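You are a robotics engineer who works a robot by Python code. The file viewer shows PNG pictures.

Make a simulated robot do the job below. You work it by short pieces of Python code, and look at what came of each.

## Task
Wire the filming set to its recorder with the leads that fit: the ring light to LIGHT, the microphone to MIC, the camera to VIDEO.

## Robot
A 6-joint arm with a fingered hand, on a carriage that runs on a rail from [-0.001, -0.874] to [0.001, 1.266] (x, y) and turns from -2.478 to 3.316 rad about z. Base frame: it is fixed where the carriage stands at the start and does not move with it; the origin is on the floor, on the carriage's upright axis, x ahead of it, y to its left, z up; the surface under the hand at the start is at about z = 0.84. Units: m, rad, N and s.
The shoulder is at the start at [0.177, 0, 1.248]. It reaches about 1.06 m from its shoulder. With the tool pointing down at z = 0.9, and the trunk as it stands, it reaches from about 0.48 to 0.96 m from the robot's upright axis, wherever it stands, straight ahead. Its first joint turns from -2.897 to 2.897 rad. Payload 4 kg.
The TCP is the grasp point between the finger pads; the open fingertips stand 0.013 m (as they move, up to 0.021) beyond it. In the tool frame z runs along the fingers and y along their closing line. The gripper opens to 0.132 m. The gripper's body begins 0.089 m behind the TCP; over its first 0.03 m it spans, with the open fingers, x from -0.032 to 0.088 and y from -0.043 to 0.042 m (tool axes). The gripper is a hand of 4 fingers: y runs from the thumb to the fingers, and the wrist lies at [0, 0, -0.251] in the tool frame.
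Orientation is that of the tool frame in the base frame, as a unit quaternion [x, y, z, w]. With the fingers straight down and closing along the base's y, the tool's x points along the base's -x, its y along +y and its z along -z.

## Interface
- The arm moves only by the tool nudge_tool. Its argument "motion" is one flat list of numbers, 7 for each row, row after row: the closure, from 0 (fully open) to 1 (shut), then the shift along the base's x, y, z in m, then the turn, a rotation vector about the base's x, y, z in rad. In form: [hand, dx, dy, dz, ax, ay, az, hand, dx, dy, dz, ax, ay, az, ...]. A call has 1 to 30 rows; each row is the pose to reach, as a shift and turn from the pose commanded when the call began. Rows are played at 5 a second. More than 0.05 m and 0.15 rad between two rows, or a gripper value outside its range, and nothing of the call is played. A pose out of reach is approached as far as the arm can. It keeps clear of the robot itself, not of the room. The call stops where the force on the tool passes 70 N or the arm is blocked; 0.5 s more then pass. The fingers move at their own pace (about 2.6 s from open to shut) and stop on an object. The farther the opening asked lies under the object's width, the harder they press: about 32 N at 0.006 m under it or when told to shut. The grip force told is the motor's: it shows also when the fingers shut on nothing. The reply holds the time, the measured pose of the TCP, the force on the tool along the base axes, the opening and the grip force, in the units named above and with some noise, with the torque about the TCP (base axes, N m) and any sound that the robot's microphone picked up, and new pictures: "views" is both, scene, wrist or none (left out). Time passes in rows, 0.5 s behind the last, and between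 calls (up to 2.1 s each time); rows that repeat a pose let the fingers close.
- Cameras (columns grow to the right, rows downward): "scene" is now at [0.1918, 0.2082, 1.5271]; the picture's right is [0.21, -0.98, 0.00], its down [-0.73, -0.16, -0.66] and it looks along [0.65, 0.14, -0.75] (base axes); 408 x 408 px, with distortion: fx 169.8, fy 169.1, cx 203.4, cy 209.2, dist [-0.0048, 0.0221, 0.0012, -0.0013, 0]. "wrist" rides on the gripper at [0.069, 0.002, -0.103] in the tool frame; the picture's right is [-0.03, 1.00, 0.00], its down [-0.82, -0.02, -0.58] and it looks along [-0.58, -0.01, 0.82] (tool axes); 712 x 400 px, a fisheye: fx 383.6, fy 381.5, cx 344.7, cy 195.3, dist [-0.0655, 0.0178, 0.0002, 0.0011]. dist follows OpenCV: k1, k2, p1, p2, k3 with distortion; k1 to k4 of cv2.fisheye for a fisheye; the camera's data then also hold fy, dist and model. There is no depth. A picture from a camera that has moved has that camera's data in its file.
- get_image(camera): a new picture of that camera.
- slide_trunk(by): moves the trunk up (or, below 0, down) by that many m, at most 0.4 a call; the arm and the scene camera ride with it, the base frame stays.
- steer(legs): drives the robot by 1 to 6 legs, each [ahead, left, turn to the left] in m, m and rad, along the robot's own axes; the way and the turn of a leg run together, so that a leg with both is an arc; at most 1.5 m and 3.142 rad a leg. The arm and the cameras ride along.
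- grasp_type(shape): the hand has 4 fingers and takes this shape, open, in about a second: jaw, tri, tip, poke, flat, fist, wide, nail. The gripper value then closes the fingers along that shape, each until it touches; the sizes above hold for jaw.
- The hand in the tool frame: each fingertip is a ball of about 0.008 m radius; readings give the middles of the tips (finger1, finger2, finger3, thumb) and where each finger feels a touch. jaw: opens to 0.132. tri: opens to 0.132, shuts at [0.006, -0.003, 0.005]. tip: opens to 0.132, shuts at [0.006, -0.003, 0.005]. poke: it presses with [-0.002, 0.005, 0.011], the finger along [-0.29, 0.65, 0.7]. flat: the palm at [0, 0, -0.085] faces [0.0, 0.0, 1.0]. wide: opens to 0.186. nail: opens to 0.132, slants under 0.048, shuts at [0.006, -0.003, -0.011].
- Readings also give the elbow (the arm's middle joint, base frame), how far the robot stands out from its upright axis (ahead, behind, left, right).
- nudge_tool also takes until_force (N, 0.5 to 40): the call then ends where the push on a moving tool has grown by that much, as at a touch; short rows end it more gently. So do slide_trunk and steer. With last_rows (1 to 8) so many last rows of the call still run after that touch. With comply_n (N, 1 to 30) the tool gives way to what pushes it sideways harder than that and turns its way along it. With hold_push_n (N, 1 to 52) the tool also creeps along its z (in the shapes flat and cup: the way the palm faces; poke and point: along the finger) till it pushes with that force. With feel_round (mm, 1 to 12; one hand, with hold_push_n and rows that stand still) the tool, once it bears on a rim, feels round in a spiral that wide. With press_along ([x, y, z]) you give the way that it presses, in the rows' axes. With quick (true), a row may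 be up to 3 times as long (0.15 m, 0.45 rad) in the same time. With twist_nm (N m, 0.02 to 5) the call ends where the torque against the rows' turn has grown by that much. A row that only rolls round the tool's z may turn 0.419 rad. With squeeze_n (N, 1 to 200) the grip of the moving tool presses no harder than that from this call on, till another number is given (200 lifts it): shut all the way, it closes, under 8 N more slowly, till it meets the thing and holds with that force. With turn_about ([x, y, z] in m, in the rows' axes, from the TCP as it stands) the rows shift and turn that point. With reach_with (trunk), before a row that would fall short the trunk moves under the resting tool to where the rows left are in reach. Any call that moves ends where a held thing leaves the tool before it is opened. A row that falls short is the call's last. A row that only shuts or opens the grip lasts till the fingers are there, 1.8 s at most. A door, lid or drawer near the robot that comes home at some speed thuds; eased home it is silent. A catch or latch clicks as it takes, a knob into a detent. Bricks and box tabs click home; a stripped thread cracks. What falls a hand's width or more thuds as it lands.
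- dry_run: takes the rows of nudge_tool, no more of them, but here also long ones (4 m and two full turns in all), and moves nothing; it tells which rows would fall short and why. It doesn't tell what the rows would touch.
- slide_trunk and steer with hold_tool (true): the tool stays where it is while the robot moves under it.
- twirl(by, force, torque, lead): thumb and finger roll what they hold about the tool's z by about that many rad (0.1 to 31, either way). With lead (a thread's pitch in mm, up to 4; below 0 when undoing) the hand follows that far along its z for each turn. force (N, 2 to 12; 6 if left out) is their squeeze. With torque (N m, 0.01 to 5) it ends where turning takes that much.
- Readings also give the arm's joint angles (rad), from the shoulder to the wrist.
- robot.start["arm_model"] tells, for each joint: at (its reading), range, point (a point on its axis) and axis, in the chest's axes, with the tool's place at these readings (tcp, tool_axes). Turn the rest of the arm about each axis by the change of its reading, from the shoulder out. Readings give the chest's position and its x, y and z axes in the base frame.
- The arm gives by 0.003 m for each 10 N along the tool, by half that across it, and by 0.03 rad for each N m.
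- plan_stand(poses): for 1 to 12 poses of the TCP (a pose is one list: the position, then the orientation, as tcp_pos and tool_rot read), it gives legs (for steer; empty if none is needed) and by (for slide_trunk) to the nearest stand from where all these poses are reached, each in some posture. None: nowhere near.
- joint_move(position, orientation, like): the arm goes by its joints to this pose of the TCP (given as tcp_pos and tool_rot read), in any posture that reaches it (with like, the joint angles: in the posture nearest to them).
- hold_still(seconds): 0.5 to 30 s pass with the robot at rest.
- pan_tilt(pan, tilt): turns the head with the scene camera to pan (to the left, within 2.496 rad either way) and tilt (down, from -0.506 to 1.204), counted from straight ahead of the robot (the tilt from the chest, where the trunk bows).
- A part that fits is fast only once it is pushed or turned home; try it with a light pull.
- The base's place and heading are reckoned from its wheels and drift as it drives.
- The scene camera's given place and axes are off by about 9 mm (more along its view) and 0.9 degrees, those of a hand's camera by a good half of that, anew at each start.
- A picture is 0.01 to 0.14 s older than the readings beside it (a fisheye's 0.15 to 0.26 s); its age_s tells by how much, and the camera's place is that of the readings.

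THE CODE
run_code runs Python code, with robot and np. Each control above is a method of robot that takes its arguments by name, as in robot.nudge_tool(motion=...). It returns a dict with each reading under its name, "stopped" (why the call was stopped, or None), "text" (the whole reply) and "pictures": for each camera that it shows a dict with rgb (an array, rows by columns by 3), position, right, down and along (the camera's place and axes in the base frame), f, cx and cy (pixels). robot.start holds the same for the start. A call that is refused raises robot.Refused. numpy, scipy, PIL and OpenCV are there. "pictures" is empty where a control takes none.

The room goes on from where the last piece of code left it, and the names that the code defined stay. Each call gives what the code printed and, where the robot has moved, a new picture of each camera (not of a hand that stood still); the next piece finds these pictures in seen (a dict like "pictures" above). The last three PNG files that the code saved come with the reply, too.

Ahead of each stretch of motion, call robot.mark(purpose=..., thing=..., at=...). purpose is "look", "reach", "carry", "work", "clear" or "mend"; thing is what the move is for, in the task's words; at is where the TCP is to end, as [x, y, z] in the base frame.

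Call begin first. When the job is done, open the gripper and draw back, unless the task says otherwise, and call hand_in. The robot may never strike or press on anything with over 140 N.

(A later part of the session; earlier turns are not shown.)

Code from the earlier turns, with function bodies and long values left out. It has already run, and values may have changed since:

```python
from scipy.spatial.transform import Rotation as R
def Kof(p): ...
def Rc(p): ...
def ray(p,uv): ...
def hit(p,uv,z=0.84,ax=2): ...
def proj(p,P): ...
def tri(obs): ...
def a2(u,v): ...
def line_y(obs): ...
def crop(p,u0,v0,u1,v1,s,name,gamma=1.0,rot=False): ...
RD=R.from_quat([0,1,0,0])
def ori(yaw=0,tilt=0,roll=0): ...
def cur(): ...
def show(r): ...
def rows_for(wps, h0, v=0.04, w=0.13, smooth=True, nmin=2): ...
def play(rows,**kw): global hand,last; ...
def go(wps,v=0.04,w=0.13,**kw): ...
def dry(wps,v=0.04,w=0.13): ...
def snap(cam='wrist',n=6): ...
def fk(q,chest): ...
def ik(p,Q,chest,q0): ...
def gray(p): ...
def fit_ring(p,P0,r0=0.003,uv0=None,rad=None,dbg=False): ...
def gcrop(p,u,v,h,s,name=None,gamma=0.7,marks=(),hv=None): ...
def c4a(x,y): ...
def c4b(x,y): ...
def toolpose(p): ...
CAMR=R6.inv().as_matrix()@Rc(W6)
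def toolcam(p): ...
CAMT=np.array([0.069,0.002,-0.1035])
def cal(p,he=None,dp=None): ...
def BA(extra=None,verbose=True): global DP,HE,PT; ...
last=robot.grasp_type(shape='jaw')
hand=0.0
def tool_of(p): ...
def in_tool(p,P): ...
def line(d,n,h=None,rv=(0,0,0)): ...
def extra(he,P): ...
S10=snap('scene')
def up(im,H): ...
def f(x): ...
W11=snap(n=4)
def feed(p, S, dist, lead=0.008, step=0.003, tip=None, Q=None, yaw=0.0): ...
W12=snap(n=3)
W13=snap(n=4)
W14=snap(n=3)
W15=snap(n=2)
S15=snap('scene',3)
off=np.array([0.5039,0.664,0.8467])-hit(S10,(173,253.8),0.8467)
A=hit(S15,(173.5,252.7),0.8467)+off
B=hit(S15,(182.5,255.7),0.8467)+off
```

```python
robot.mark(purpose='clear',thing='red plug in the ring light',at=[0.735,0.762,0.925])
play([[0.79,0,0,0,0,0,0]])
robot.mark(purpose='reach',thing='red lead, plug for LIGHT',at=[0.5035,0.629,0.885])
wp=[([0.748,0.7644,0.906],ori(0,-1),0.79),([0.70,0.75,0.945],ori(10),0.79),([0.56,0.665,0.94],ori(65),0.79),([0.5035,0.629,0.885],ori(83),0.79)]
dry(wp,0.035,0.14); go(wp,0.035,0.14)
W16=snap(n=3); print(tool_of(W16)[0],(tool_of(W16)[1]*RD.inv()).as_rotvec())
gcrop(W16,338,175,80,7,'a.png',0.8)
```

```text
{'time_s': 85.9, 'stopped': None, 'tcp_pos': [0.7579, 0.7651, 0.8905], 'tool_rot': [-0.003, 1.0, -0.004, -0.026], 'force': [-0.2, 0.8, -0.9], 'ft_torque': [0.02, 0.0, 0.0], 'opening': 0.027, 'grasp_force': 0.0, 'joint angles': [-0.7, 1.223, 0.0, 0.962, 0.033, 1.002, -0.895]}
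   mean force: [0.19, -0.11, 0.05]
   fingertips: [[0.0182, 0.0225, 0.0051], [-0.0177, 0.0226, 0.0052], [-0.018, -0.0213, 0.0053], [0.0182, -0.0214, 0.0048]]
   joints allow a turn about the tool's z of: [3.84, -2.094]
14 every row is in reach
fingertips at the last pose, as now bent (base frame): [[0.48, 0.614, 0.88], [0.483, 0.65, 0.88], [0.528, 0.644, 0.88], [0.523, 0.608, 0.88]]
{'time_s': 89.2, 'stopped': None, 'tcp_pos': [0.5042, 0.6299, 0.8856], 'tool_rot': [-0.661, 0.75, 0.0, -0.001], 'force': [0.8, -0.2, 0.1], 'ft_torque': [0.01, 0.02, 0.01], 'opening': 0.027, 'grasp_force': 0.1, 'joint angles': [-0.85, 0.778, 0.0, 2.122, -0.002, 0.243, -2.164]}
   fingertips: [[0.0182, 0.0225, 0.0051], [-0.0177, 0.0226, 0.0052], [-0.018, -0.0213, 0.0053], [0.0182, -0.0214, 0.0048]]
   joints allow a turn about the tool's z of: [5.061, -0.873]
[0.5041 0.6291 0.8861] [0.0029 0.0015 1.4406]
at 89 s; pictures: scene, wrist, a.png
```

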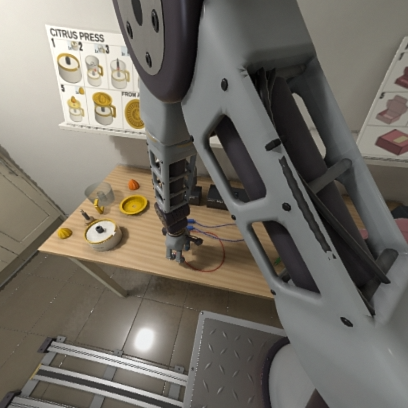

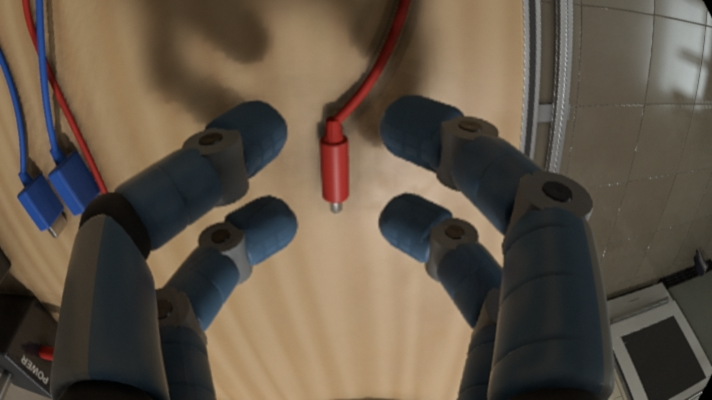

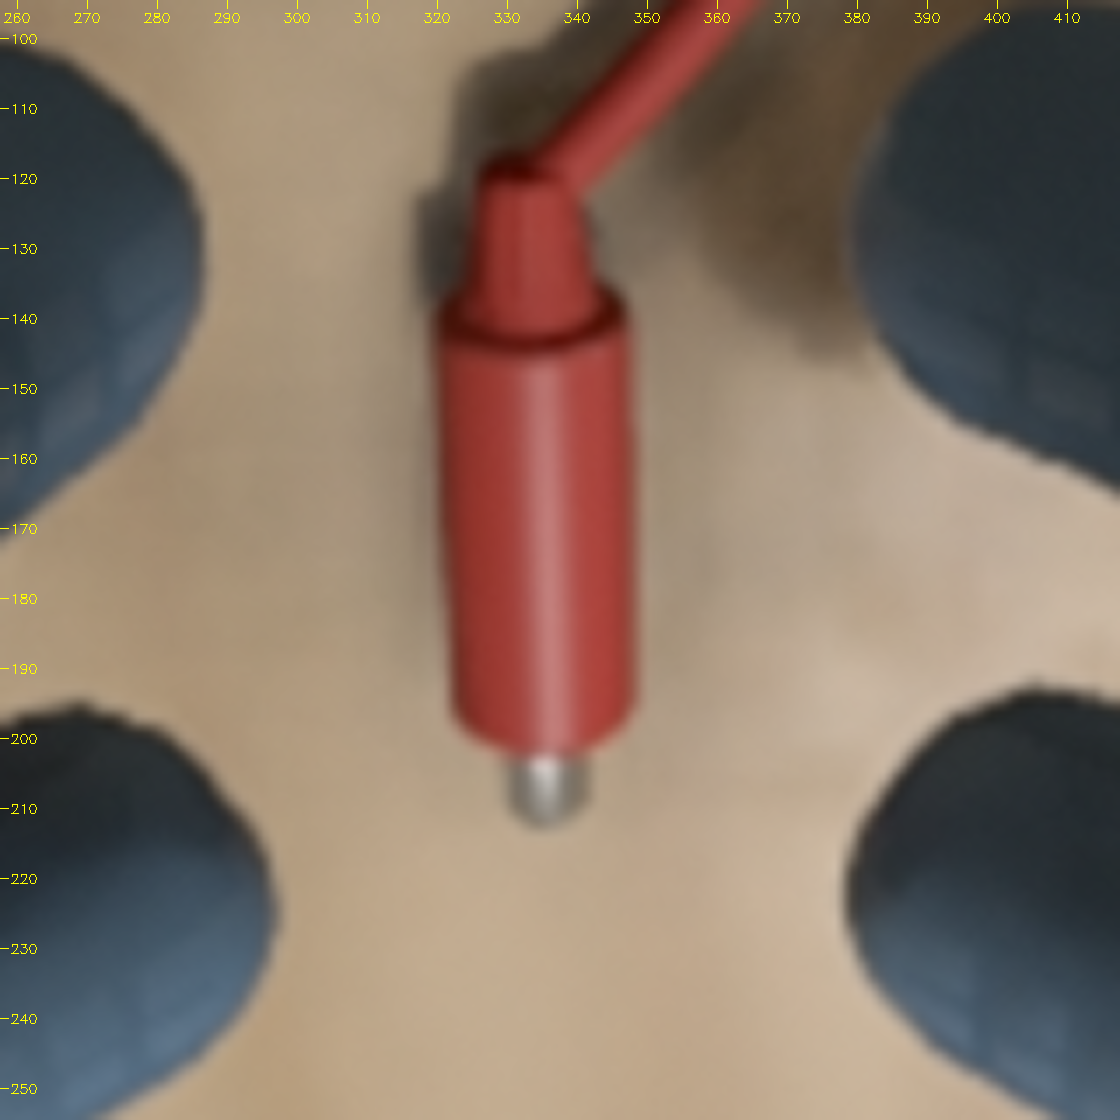

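```python
def at(p,pos,quat):
    q=dict(p);Q=R.from_quat(quat);q['position']=np.array(pos)+Q.apply(CAMT);q['right'],q['down'],q['along']=(Q.as_matrix()@CAMR).T;return q
for p,uv_,pos,qt in [(W11,(342.5,292.9),[0.7313,0.7645,0.8871],[0.003,1,0.002,0.001]),(W12,(339.1,269.4),[0.7487,0.763,0.884],[-0.004,1,-0.001,-0.003]),(W13,(339,261.5),[0.7492,0.7635,0.8868],[-0.004,1,-0.001,-0.003]),(W14,(336.7,243.4),[0.7592,0.7645,0.8908],[-0.002,1,-0.004,-0.026])]:
    print(hit(cal(p),uv_,0.7897,0),hit(cal(at(p,pos,qt)),uv_,0.7897,0))
T=cal(toolcam(W16)); z=last['tcp_pos'][2]-0.8473
F=hit(T,(335.4,195),z);B=hit(T,(333.4,139),z);print(F,B,np.degrees(np.arctan2(F[1]-B[1],B[0]-F[0])))
```

```text
[0.7897 0.7646 0.8786] [0.7897 0.7652 0.8797]
[0.7897 0.7651 0.8761] [0.7897 0.7634 0.8788]
[0.7897 0.7645 0.8771] [0.7897 0.7639 0.8776]
[0.7897 0.7641 0.8782] [0.7897 0.764  0.88  ]
[-0.0286 -0.0015  0.0383] [-0.0012 -0.0013  0.0383] -0.2975958227712942
at 89 s; pictures: none, as the robot has not moved
```

```python
def descend(F,B,xfront,ztouch=0.8546,h=None,yoff=0.0):
    p,Q=cur(); dyaw=np.arctan2(F[1]-B[1],B[0]-F[0]); Fw=p+Q.apply(F); axw=Q.apply(F-B); yaw=np.degrees(np.arctan2(axw[1],axw[0]))
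    Qn=ori(yaw); G=Fw-Qn.apply([xfront,yoff,0]); d=G-p; d[2]=ztouch-p[2]; rv=(Qn*Q.inv()).as_rotvec(); print('yaw',yaw,'d',d,'rv',rv)
    zs=list(np.linspace(0,d[2]+0.006,5)[1:])+[d[2]+0.003,d[2]+0.001,d[2]-0.001,d[2]-0.003]
    return np.array([[hand if h is None else h,*(d[:2]*min(1,(i+1)/3)),z,*(rv*min(1,(i+1)/3))] for i,z in enumerate(zs)])
play(descend(F,B,-0.033),until_force=2.5,views='wrist')
Wd=last['pictures']['wrist']; gcrop(Wd,335,190,100,5,'a.png',0.8)
assert last['stopped'] and 0.852<last['tcp_pos'][2]<0.8565
play([[1,0,0,0,0,0,0]]*2)
robot.mark(purpose='carry',thing='red lead, plug for LIGHT',at=[0.727,0.473,0.887])
play([[1,0,0,z,0,0,0] for z in (0.003,0.009,0.018,0.03)])
W17=snap(n=2); gcrop(W17,335,190,100,5,'b.png',0.8)
```

```text
yaw 82.4840657688894 d [ 0.0007 -0.0046 -0.031 ] rv [ 0.0013 -0.0015 -0.0052]
{'time_s': 91.6, 'stopped': "stopped in row 8: the force on the tool changed by as much as was asked; the commanded pose now lies on the row's line, as far along as the tool got", 'tcp_pos': [0.5042, 0.6234, 0.8552], 'tool_rot': [-0.661, 0.751, 0.0, -0.001], 'force': [0.8, -0.3, 0.6], 'ft_torque': [-0.05, 0.02, 0.0], 'opening': 0.0274, 'grasp_force': 0.1, 'joint angles': [-0.841, 0.848, 0.0, 2.11, 0.0, 0.185, -2.173]}
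   fingertips: [[0.0182, 0.0225, 0.0051], [-0.018, 0.0224, 0.0051], [-0.018, -0.0213, 0.0053], [0.0182, -0.0214, 0.0048]]
   joints allow a turn about the tool's z of: [5.236, -0.873]
   stopped in row 8: the force on the tool changed by as much as was asked; the commanded pose now lies on the row's line, as far along as the tool got
{'time_s': 93.3, 'stopped': None, 'tcp_pos': [0.5046, 0.6244, 0.8559], 'tool_rot': [-0.66, 0.751, 0.0, -0.002], 'force': [-1.3, 0.4, 3.1], 'ft_torque': [-0.05, 0.08, -0.05], 'opening': 0.0, 'grasp_force': 22.8, 'joint angles': [-0.841, 0.845, 0.0, 2.11, 0.0, 0.19, -2.171]}
   mean force: [-0.47, 0.07, 2.08]
   fingertips: [[0.0182, 0.0077, 0.0073], [-0.0176, 0.0129, 0.0042], [-0.0186, -0.0133, 0.0055], [0.0178, -0.0025, 0.007]]
   touch: [[0.018, 0.0049, 0.0135], [-0.0204, 0.0055, 0.0073], [-0.0154, -0.007, 0.0084], -]
   joints allow a turn about the tool's z of: [5.236, -0.873]
{'time_s': 94.9, 'stopped': None, 'tcp_pos': [0.5023, 0.6243, 0.8845], 'tool_rot': [-0.661, 0.751, 0.0, -0.001], 'force': [-0.2, 0.5, 0.8], 'ft_torque': [0.01, 0.02, 0.01], 'opening': 0.0, 'grasp_force': 20.8, 'joint angles': [-0.843, 0.777, 0.0, 2.133, -0.002, 0.232, -2.171]}
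   fingertips: [[0.018, 0.0064, 0.0048], [-0.018, 0.0054, 0.0022], [-0.0179, -0.0046, 0.0032], [0.0186, 0.0002, 0.0042]]
   joints allow a turn about the tool's z of: [5.061, -0.873]
at 95 s; pictures: scene, wrist, a.png, b.png
```

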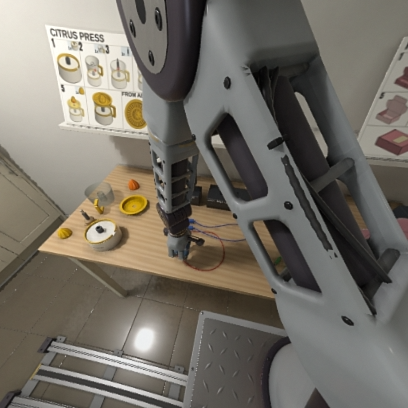

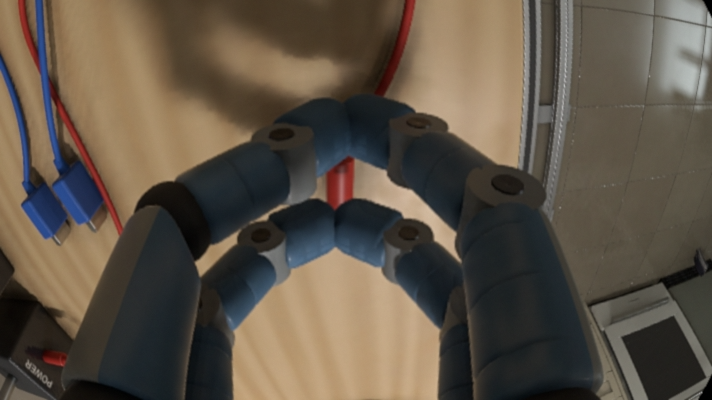

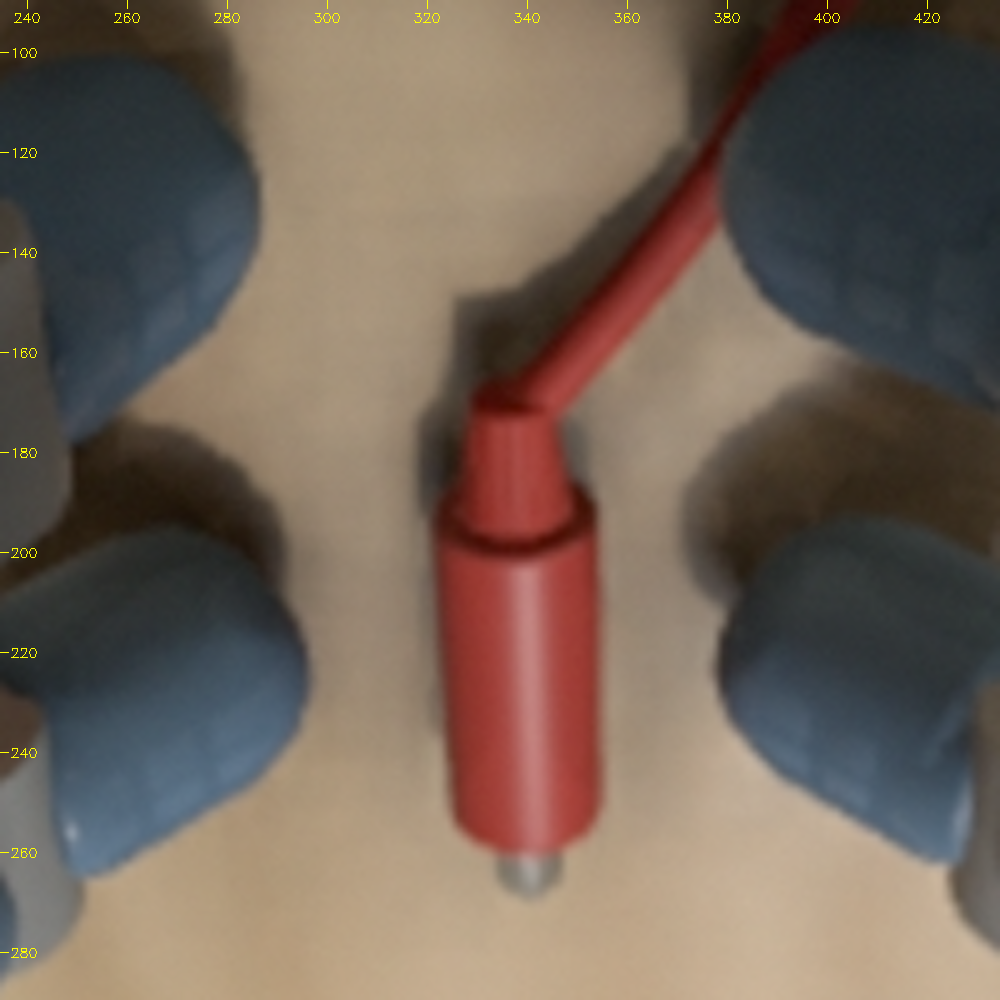

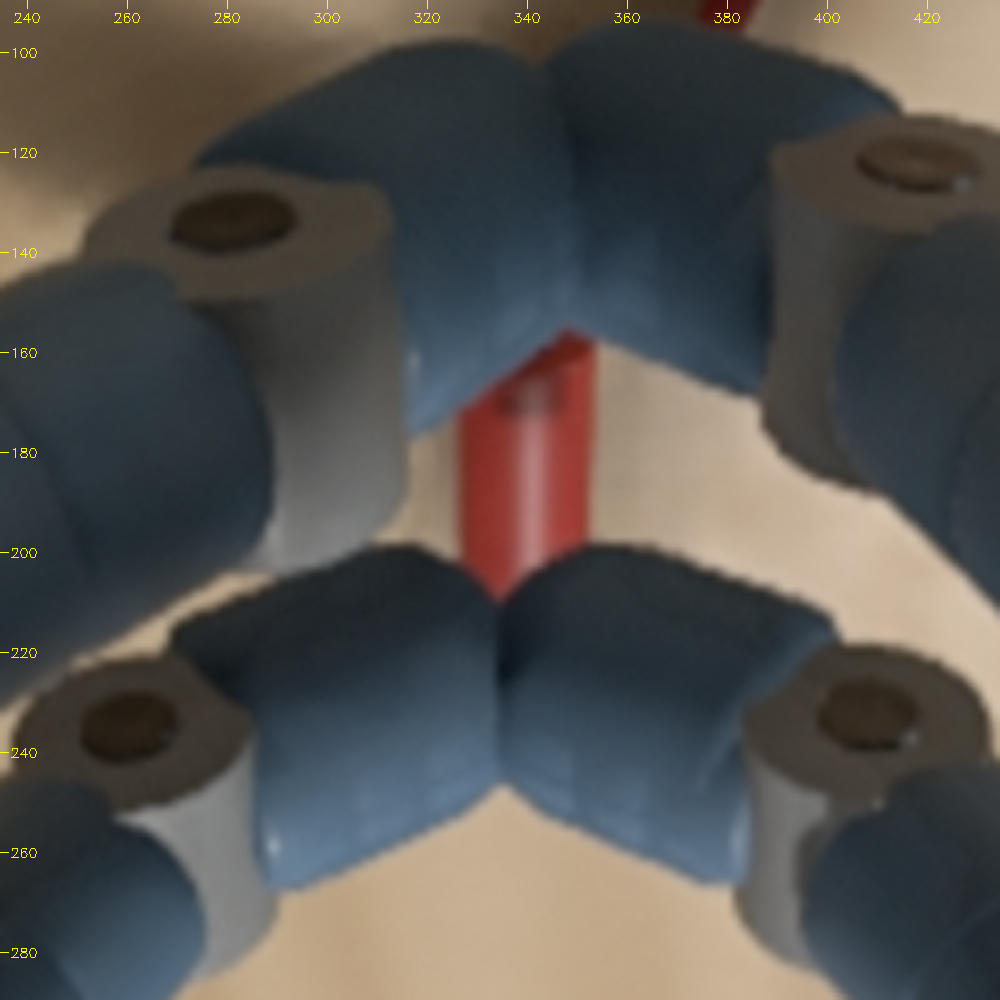

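```python
robot.mark(purpose='mend',thing='red lead, plug for LIGHT',at=[0.504,0.624,0.854])
play([[0.79,0,0,0,0,0,0]])
W18=snap(n=2); gcrop(W18,338,175,80,7,'a.png',0.8)
```

```text
{'time_s': 95.8, 'stopped': None, 'tcp_pos': [0.5023, 0.6243, 0.8843], 'tool_rot': [-0.661, 0.751, 0.001, -0.001], 'force': [0.2, -0.2, -0.5], 'ft_torque': [-0.01, -0.01, -0.02], 'opening': 0.0263, 'grasp_force': 0.1, 'joint angles': [-0.843, 0.778, 0.0, 2.133, -0.002, 0.234, -2.171]}
   mean force: [0.23, 0.06, 0.16]
   fingertips: [[0.0176, 0.0214, 0.0061], [-0.0185, 0.022, 0.005], [-0.0182, -0.0214, 0.0038], [0.018, -0.0211, 0.0051]]
   joints allow a turn about the tool's z of: [5.061, -0.873]
at 96 s; pictures: scene, wrist, a.png
```

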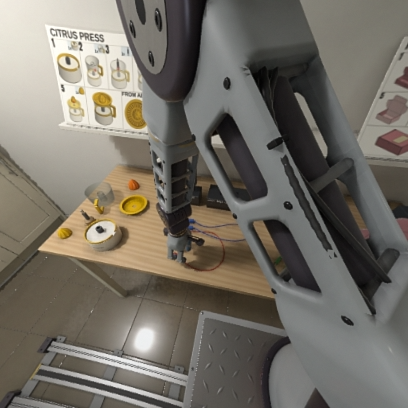

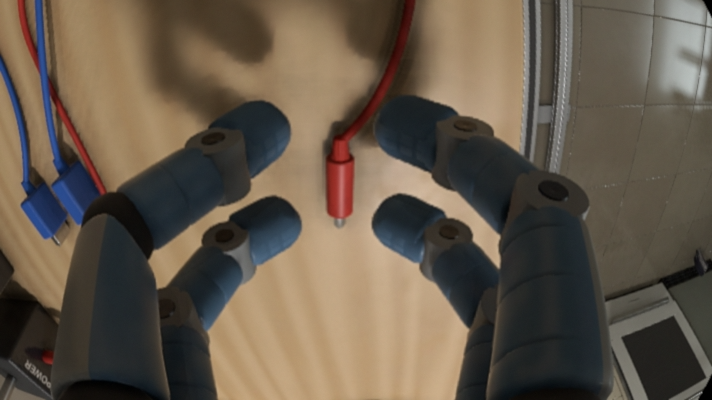

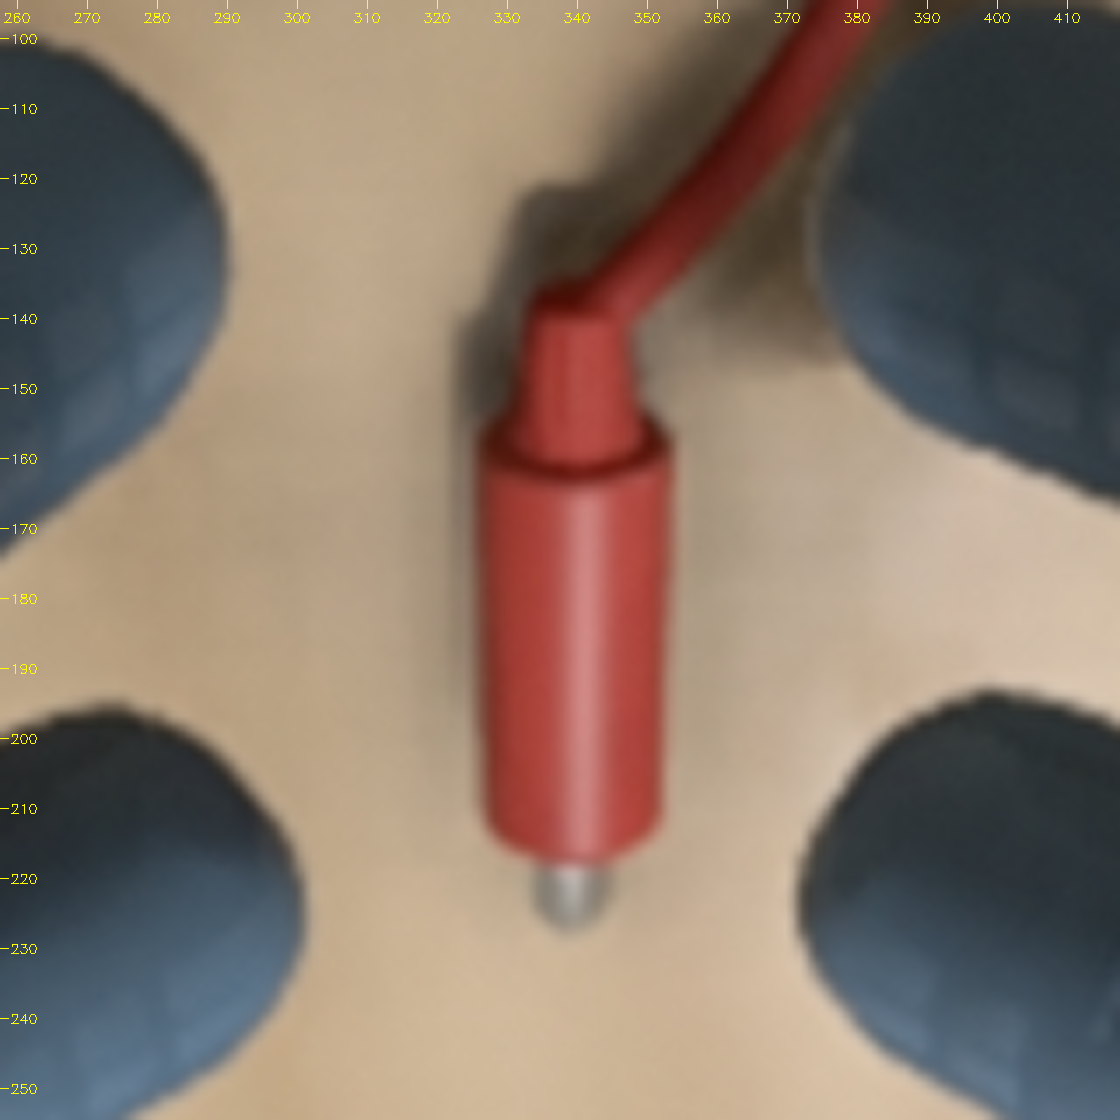

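```python
def descend(F,B,xfront,tilt=-5,h=None,yoff=0.0,zt=0.8405,over=0.004):
    p,Q=cur(); Fw=p+Q.apply(F); axw=Q.apply(F-B); yaw=np.degrees(np.arctan2(axw[1],axw[0]))
    Qn=ori(yaw,tilt); G=Fw-Qn.apply([xfront,yoff,0.007]); G[2]=zt+0.008-Qn.apply([-0.018,0,0.005])[2]; d=G-p; rv=(Qn*Q.inv()).as_rotvec(); print('yaw',yaw,'G',G,'d',d,'rv',rv)
    zs=list(np.linspace(0,d[2]+0.006,5)[1:])+list(d[2]+np.arange(0.003,-over-1e-6,-0.00175))
    return np.array([[hand if h is None else h,*(d[:2]*min(1,(i+1)/3)),z,*(rv*min(1,(i+1)/3))] for i,z in enumerate(zs)])
T=cal(toolcam(W18)); z=last['tcp_pos'][2]-0.847
F=hit(T,(339.3,210),z);B=hit(T,(339.6,157.5),z);print(F,B)
play(descend(F,B,-0.0335),until_force=4,views='wrist')
Wd=snap(n=2); gcrop(Wd,335,190,100,5,'a.png',0.8)
```

```text
[-0.0361  0.      0.0373] [-0.0093  0.0009  0.0373]
yaw 80.7527361179363 G [0.5015 0.6278 0.855 ] d [-0.0008  0.0035 -0.0293] rv [-0.0866  0.0097 -0.0339]
{'time_s': 98.1, 'stopped': "stopped in row 8: the force on the tool changed by as much as was asked; the commanded pose now lies on the row's line, as far along as the tool got", 'tcp_pos': [0.5042, 0.6266, 0.8561], 'tool_rot': [-0.646, 0.762, -0.029, -0.033], 'force': [0.0, 0.4, 1.7], 'ft_torque': [0.03, 0.02, 0.05], 'opening': 0.0267, 'grasp_force': 0.2, 'joint angles': [-0.873, 0.862, 0.0, 2.051, -0.162, 0.307, -1.946]}
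   fingertips: [[0.0176, 0.0214, 0.0061], [-0.0185, 0.022, 0.005], [-0.0181, -0.022, 0.0055], [0.0177, -0.0222, 0.0053]]
   touch: [-, [-0.0224, 0.0211, 0.0143], -, -]
   joints allow a turn about the tool's z of: [4.887, -1.047]
   stopped in row 8: the force on the tool changed by as much as was asked; the commanded pose now lies on the row's line, as far along as the tool got
at 98 s; pictures: scene, wrist, a.png
```

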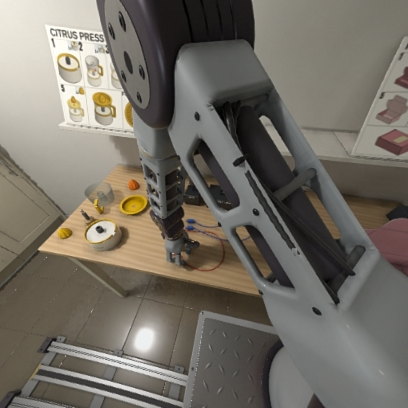

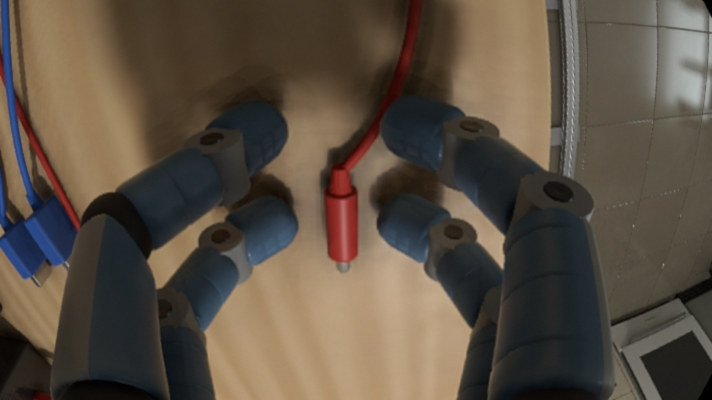

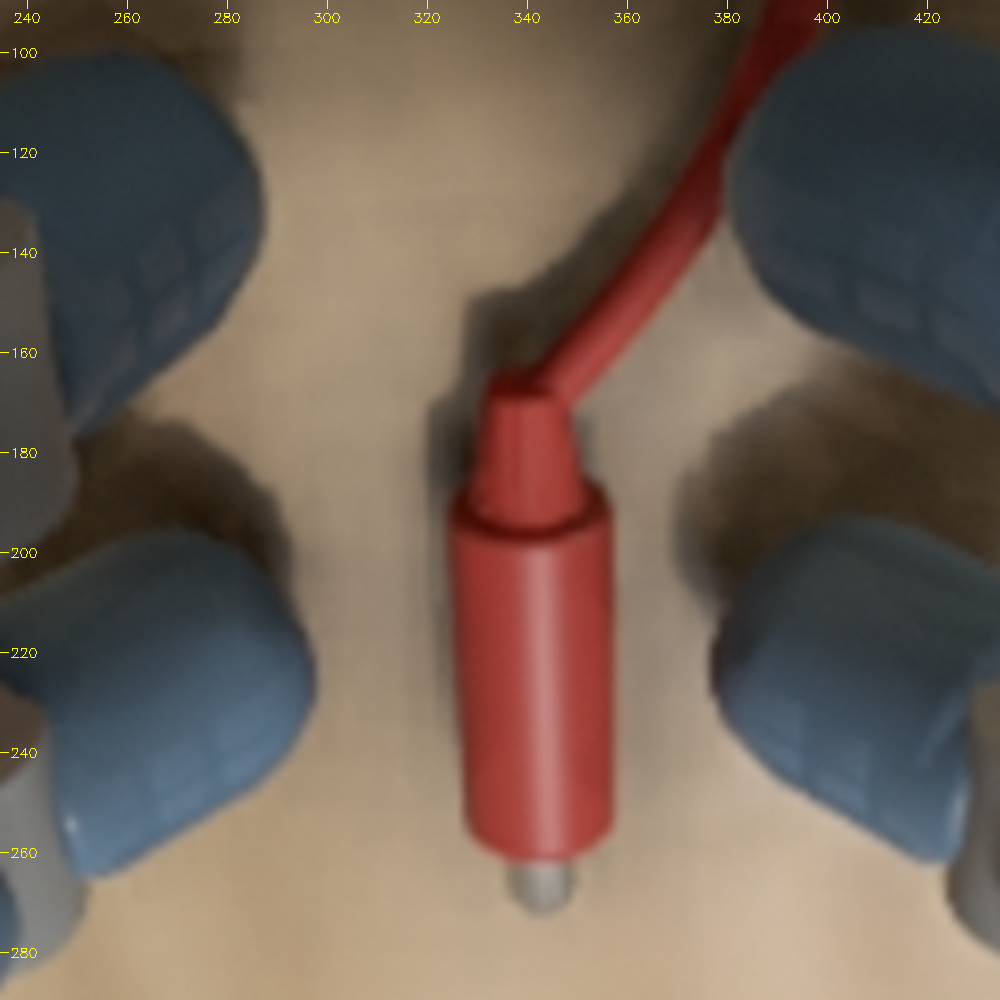

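```python
play([[0.79,0,0,0,0,0,0]]*3+[[0.88,0,0,0,0,0,0],[1,0,0,0,0,0,0],[1,0,0,0,0,0,0]],hold_push_n=5)
Wd=snap(n=2); gcrop(Wd,335,190,100,5,'a.png',0.8)
```

```text
{'time_s': 104.7, 'stopped': None, 'tcp_pos': [0.5052, 0.6292, 0.8557], 'tool_rot': [-0.646, 0.762, -0.03, -0.033], 'force': [-0.5, 0.3, 3.8], 'ft_torque': [0.03, 0.02, 0.02], 'opening': 0.0117, 'grasp_force': 4.8, 'joint angles': [-0.873, 0.864, 0.0, 2.051, -0.164, 0.304, -1.944]}
   mean force: [-0.24, -0.2, 2.89]
   fingertips: [[0.0179, 0.0082, 0.0016], [-0.0177, 0.0124, 0.003], [-0.0174, -0.0109, 0.0033], [0.0182, -0.0091, 0.0034]]
   touch: [-, [-0.019, 0.0062, 0.0064], [-0.0182, -0.0053, 0.0062], -]
   joints allow a turn about the tool's z of: [4.887, -1.047]
at 106 s; pictures: scene, wrist, a.png
```

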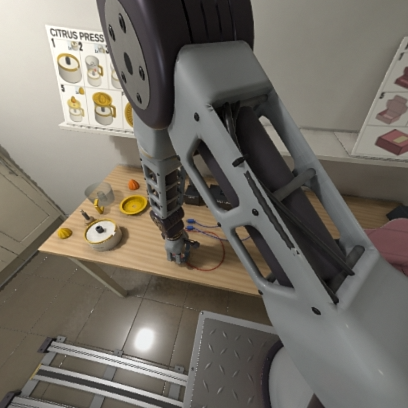

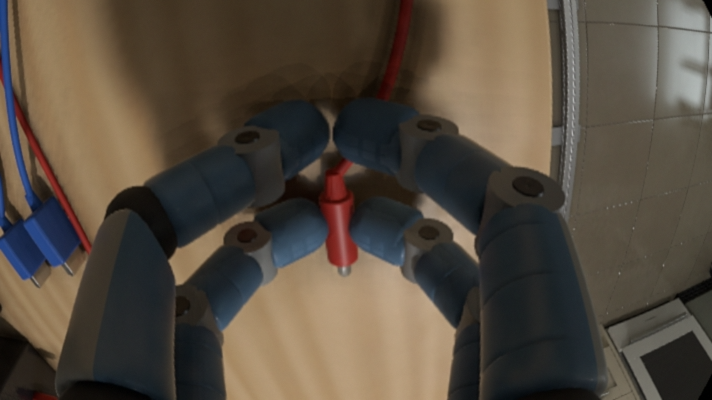

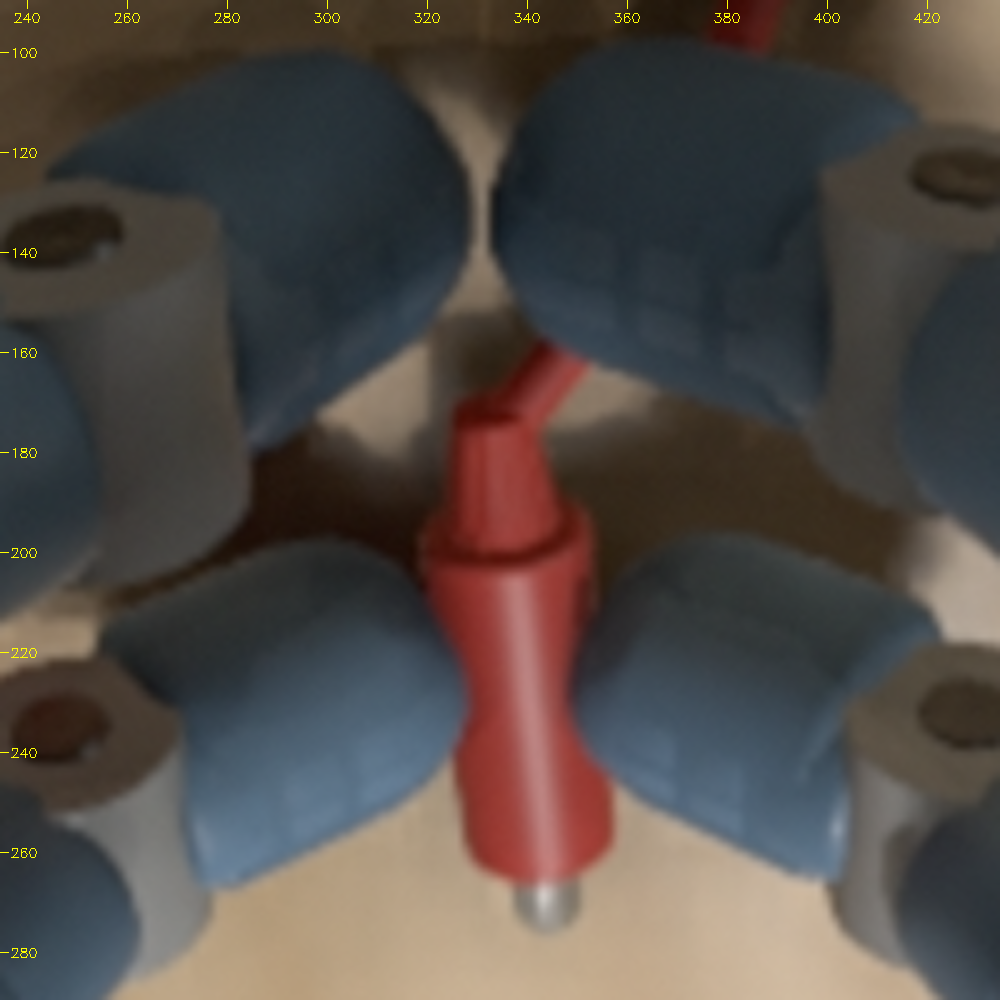

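```python
play([[1,0,0,0,0,0,0]]*3)
Wd=snap(n=1); gcrop(Wd,335,190,100,5,'a.png',0.8)
```

```text
{'time_s': 108.4, 'stopped': None, 'tcp_pos': [0.5052, 0.6292, 0.8557], 'tool_rot': [-0.646, 0.762, -0.03, -0.033], 'force': [0.0, -0.4, 3.5], 'ft_torque': [0.03, -0.03, -0.02], 'opening': 0.0117, 'grasp_force': 5.0, 'joint angles': [-0.873, 0.864, 0.0, 2.051, -0.164, 0.304, -1.944]}
   mean force: [-0.03, 0.09, 3.02]
   fingertips: [[0.0179, 0.0082, 0.0016], [-0.0177, 0.0124, 0.003], [-0.0174, -0.0109, 0.0033], [0.0182, -0.0091, 0.0034]]
   touch: [-, [-0.0194, 0.0067, 0.0063], [-0.0182, -0.0052, 0.0057], -]
   joints allow a turn about the tool's z of: [4.887, -1.047]
at 109 s; pictures: scene, wrist, a.png
```

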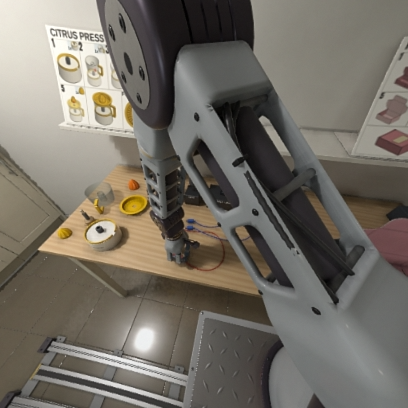

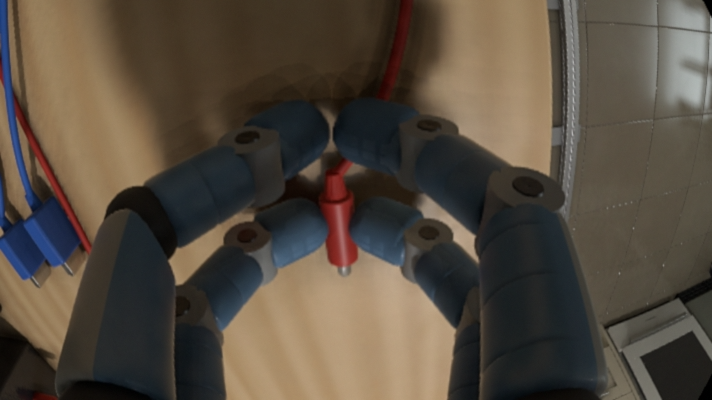

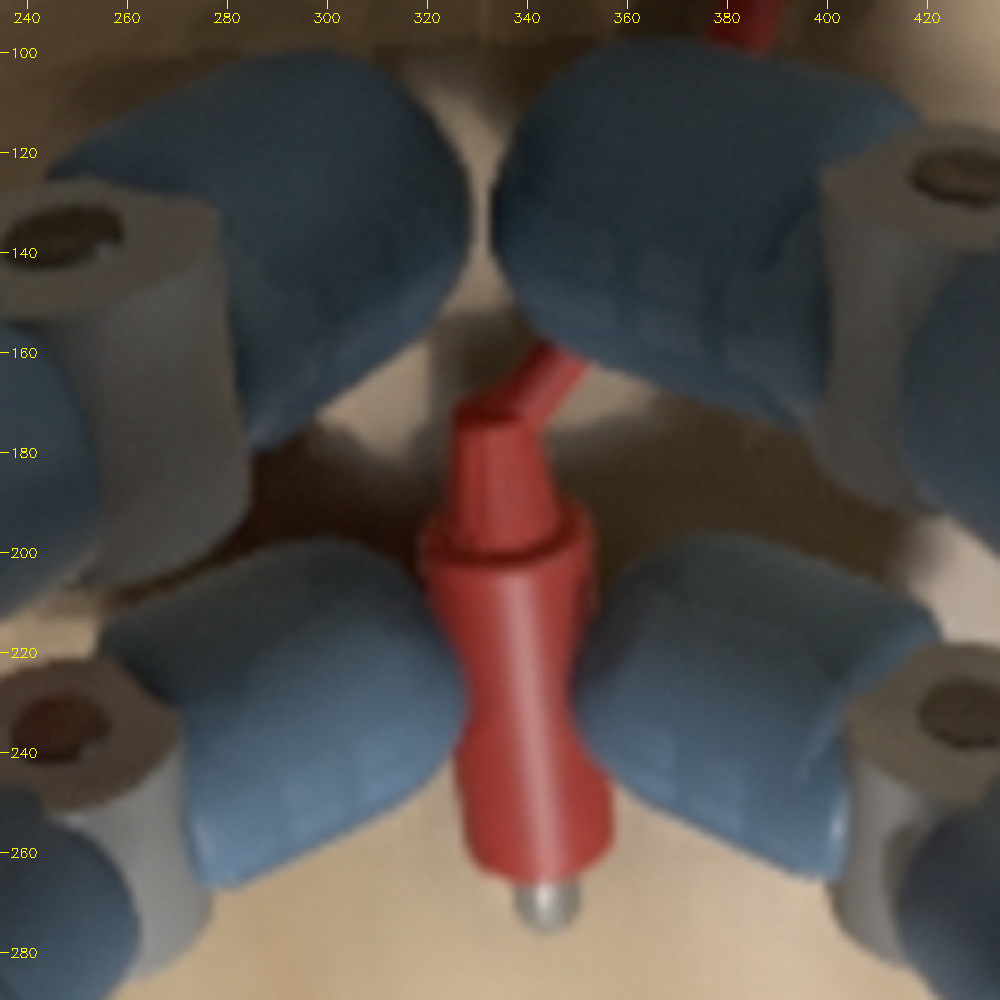

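```python
play([[1,0,0,0,0,0,0]]*3,squeeze_n=25)
Wd=snap(n=1); gcrop(Wd,335,190,100,5,'a.png',0.8)
```

```text
{'time_s': 111.7, 'stopped': None, 'tcp_pos': [0.5052, 0.6292, 0.8557], 'tool_rot': [-0.646, 0.762, -0.03, -0.033], 'force': [-0.6, -0.8, 2.2], 'ft_torque': [0.08, 0.01, 0.03], 'opening': 0.0117, 'grasp_force': 5.2, 'joint angles': [-0.873, 0.864, 0.0, 2.051, -0.164, 0.304, -1.944]}
   mean force: [-0.08, -0.24, 3.02]
   fingertips: [[0.0179, 0.0082, 0.0016], [-0.0177, 0.0124, 0.003], [-0.0174, -0.0109, 0.0033], [0.0182, -0.0091, 0.0034]]
   touch: [-, [-0.019, 0.0068, 0.0061], [-0.0185, -0.0047, 0.0061], -]
   joints allow a turn about the tool's z of: [4.887, -1.047]
at 112 s; pictures: scene, wrist, a.png
```

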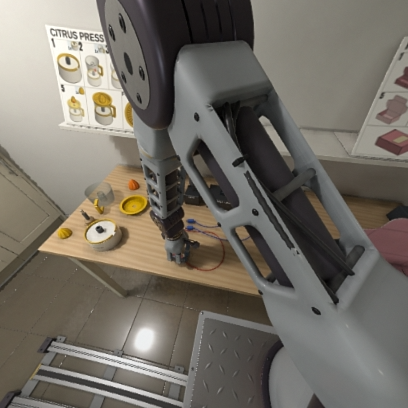

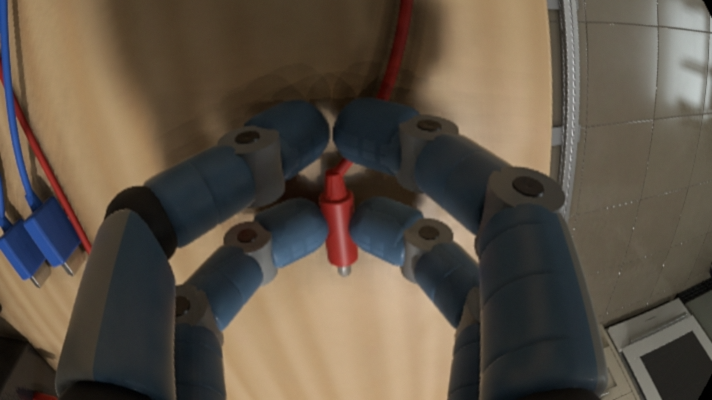

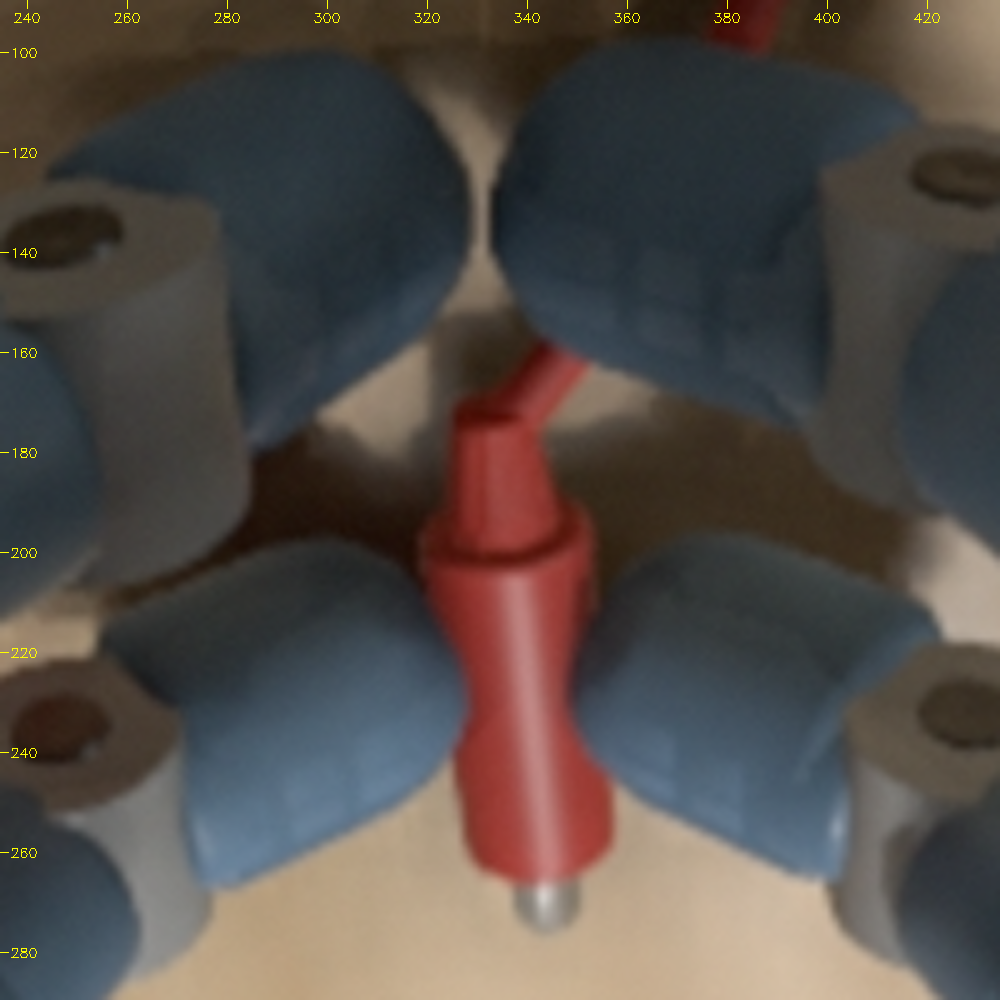

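```python
play([[0.86,0,0,0,0,0,0],[0.88,0,0,0,0,0,0],[1,0,0,0,0,0,0],[1,0,0,0,0,0,0]],squeeze_n=200)
Wd=snap(n=1); gcrop(Wd,335,190,100,5,'a.png',0.8)
```

```text
{'time_s': 116.7, 'stopped': None, 'tcp_pos': [0.5055, 0.6294, 0.8559], 'tool_rot': [-0.645, 0.763, -0.029, -0.032], 'force': [1.4, -0.7, 4.3], 'ft_torque': [0.07, -0.03, -0.02], 'opening': 0.0001, 'grasp_force': 32.6, 'joint angles': [-0.873, 0.864, 0.0, 2.051, -0.166, 0.304, -1.941]}
   mean force: [0.49, -0.12, 3.88]
   fingertips: [[0.0178, 0.0063, 0.005], [-0.0179, 0.0103, 0.0046], [-0.0186, -0.0104, 0.0033], [0.0172, -0.0032, 0.0036]]
   touch: [-, [-0.018, 0.005, 0.0062], [-0.0187, -0.0057, 0.0058], -]
   joints allow a turn about the tool's z of: [4.887, -1.047]
at 117 s; pictures: scene, wrist, a.png
```

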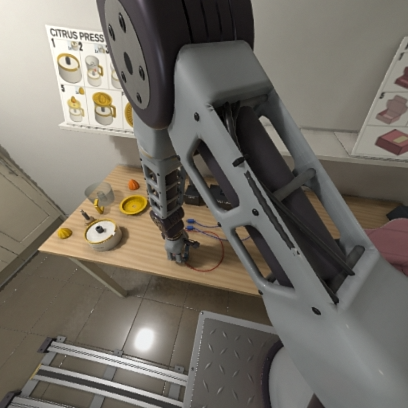

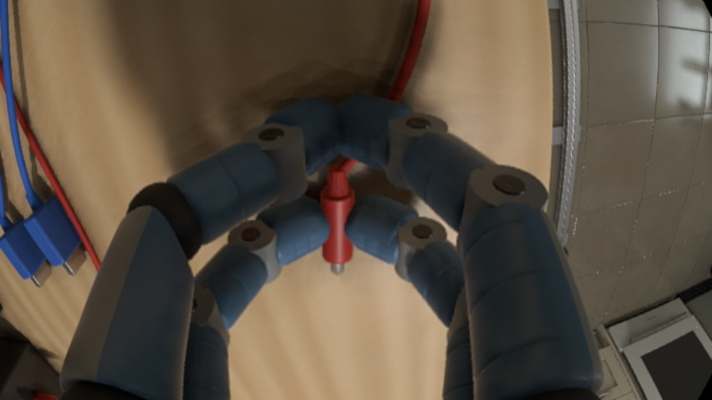

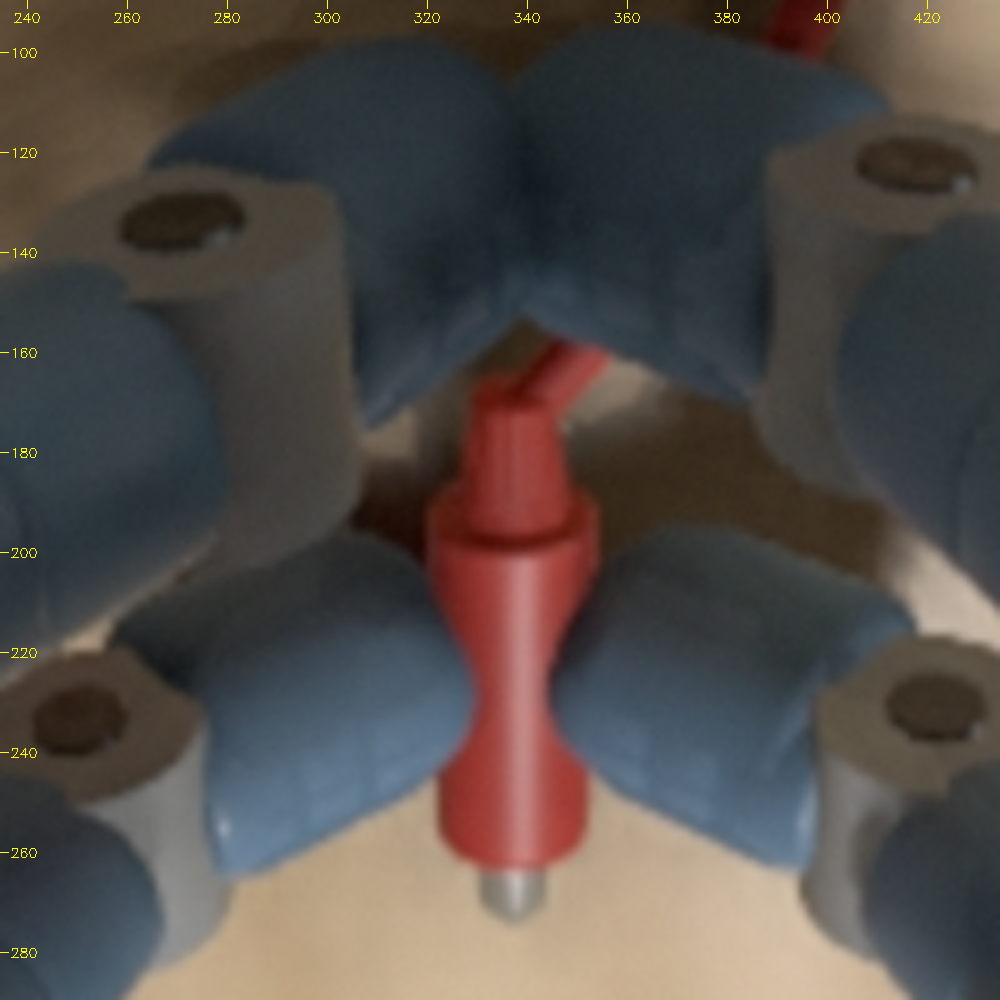

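```python
Wg=Wd
robot.mark(purpose='carry',thing='red lead, plug for LIGHT',at=[0.727,0.473,0.889])
play([[1,0,0,z,0,0,0] for z in (0.003,0.009,0.018,0.03)])
assert 'touch' in last and last['grasp_force']>25
wp=[([0.52,0.59,0.94],ori(70,-5),1),([0.58,0.48,0.96],ori(35,-5),1),([0.67,0.465,0.925],ori(8,-5),1),([0.727,0.474,0.889],ori(0,-5),1)]
dry(wp,0.03,0.13); go(wp,0.03,0.13)
W19=snap(n=3); P19=last
gcrop(W19,338,250,80,7,'a.png',0.55)
```

```text
{'time_s': 118.2, 'stopped': None, 'tcp_pos': [0.5039, 0.6289, 0.8842], 'tool_rot': [-0.646, 0.762, -0.031, -0.033], 'force': [-0.2, -0.3, 0.3], 'ft_torque': [0.0, -0.01, -0.02], 'opening': 0.0001, 'grasp_force': 5.5, 'joint angles': [-0.873, 0.799, 0.0, 2.066, -0.143, 0.354, -1.965]}
   fingertips: [[0.0184, 0.0061, 0.0056], [-0.0171, 0.0114, 0.0046], [-0.0177, -0.0101, 0.0049], [0.0171, -0.0055, 0.0051]]
   touch: [-, [-0.0196, 0.0057, 0.0086], [-0.0196, -0.005, 0.0088], -]
   joints allow a turn about the tool's z of: [4.887, -1.047]
Traceback (most recent call last):
  File "code46", line 5, in <module>
    assert 'touch' in last and last['grasp_force']>25
           ^^^^^^^^^^^^^^^^^^^^^^^^^^^^^^^^^^^^^^^^^^
AssertionError
at 118 s; pictures: scene, wrist
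```

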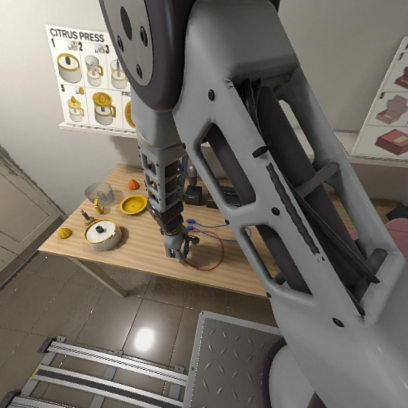

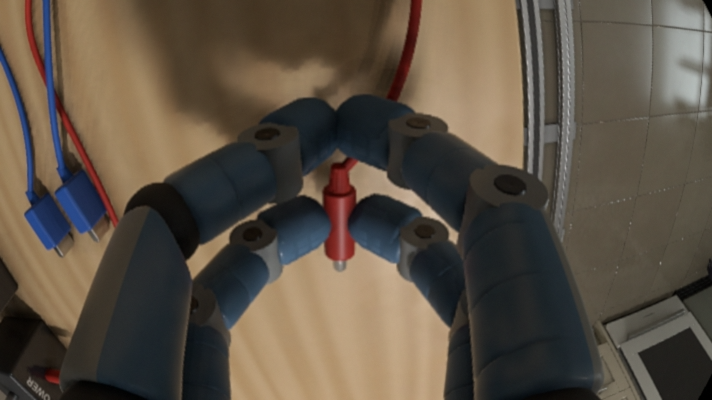

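```python
W19a=seen['wrist']
wp=[([0.52,0.59,0.935],ori(70,-5),1),([0.58,0.48,0.95],ori(35,-5),1),([0.67,0.465,0.92],ori(8,-5),1),([0.727,0.474,0.891],ori(0,-5),1)]
dry(wp,0.028,0.12); go(wp,0.028,0.12)
W19=snap(n=3); P19=last
gcrop(W19,338,240,90,6,'a.png',0.55); gcrop(W19a,338,240,90,6,'b.png',0.8)
```

```text
16 every row is in reach
fingertips at the last pose, as now bent (base frame): [[0.709, 0.48, 0.887], [0.745, 0.485, 0.885], [0.745, 0.463, 0.885], [0.709, 0.468, 0.888]]
{'time_s': 122.0, 'stopped': None, 'tcp_pos': [0.7275, 0.4721, 0.8909], 'tool_rot': [-0.002, 0.999, 0.001, -0.045], 'force': [-0.9, -0.6, -1.0], 'ft_torque': [-0.01, -0.01, 0.02], 'opening': 0.0001, 'grasp_force': 5.0, 'joint angles': [-0.325, 0.902, 0.0, 1.726, 0.052, 0.599, -1.295]}
   fingertips: [[0.0184, 0.0061, 0.0056], [-0.0181, 0.0109, 0.0046], [-0.0177, -0.0101, 0.0049], [0.0171, -0.0055, 0.0051]]
   touch: [-, [-0.0197, 0.006, 0.0082], [-0.0195, -0.0042, 0.008], -]
   joints allow a turn about the tool's z of: [4.189, -1.745]
at 122 s; pictures: scene, wrist, a.png, b.png
```

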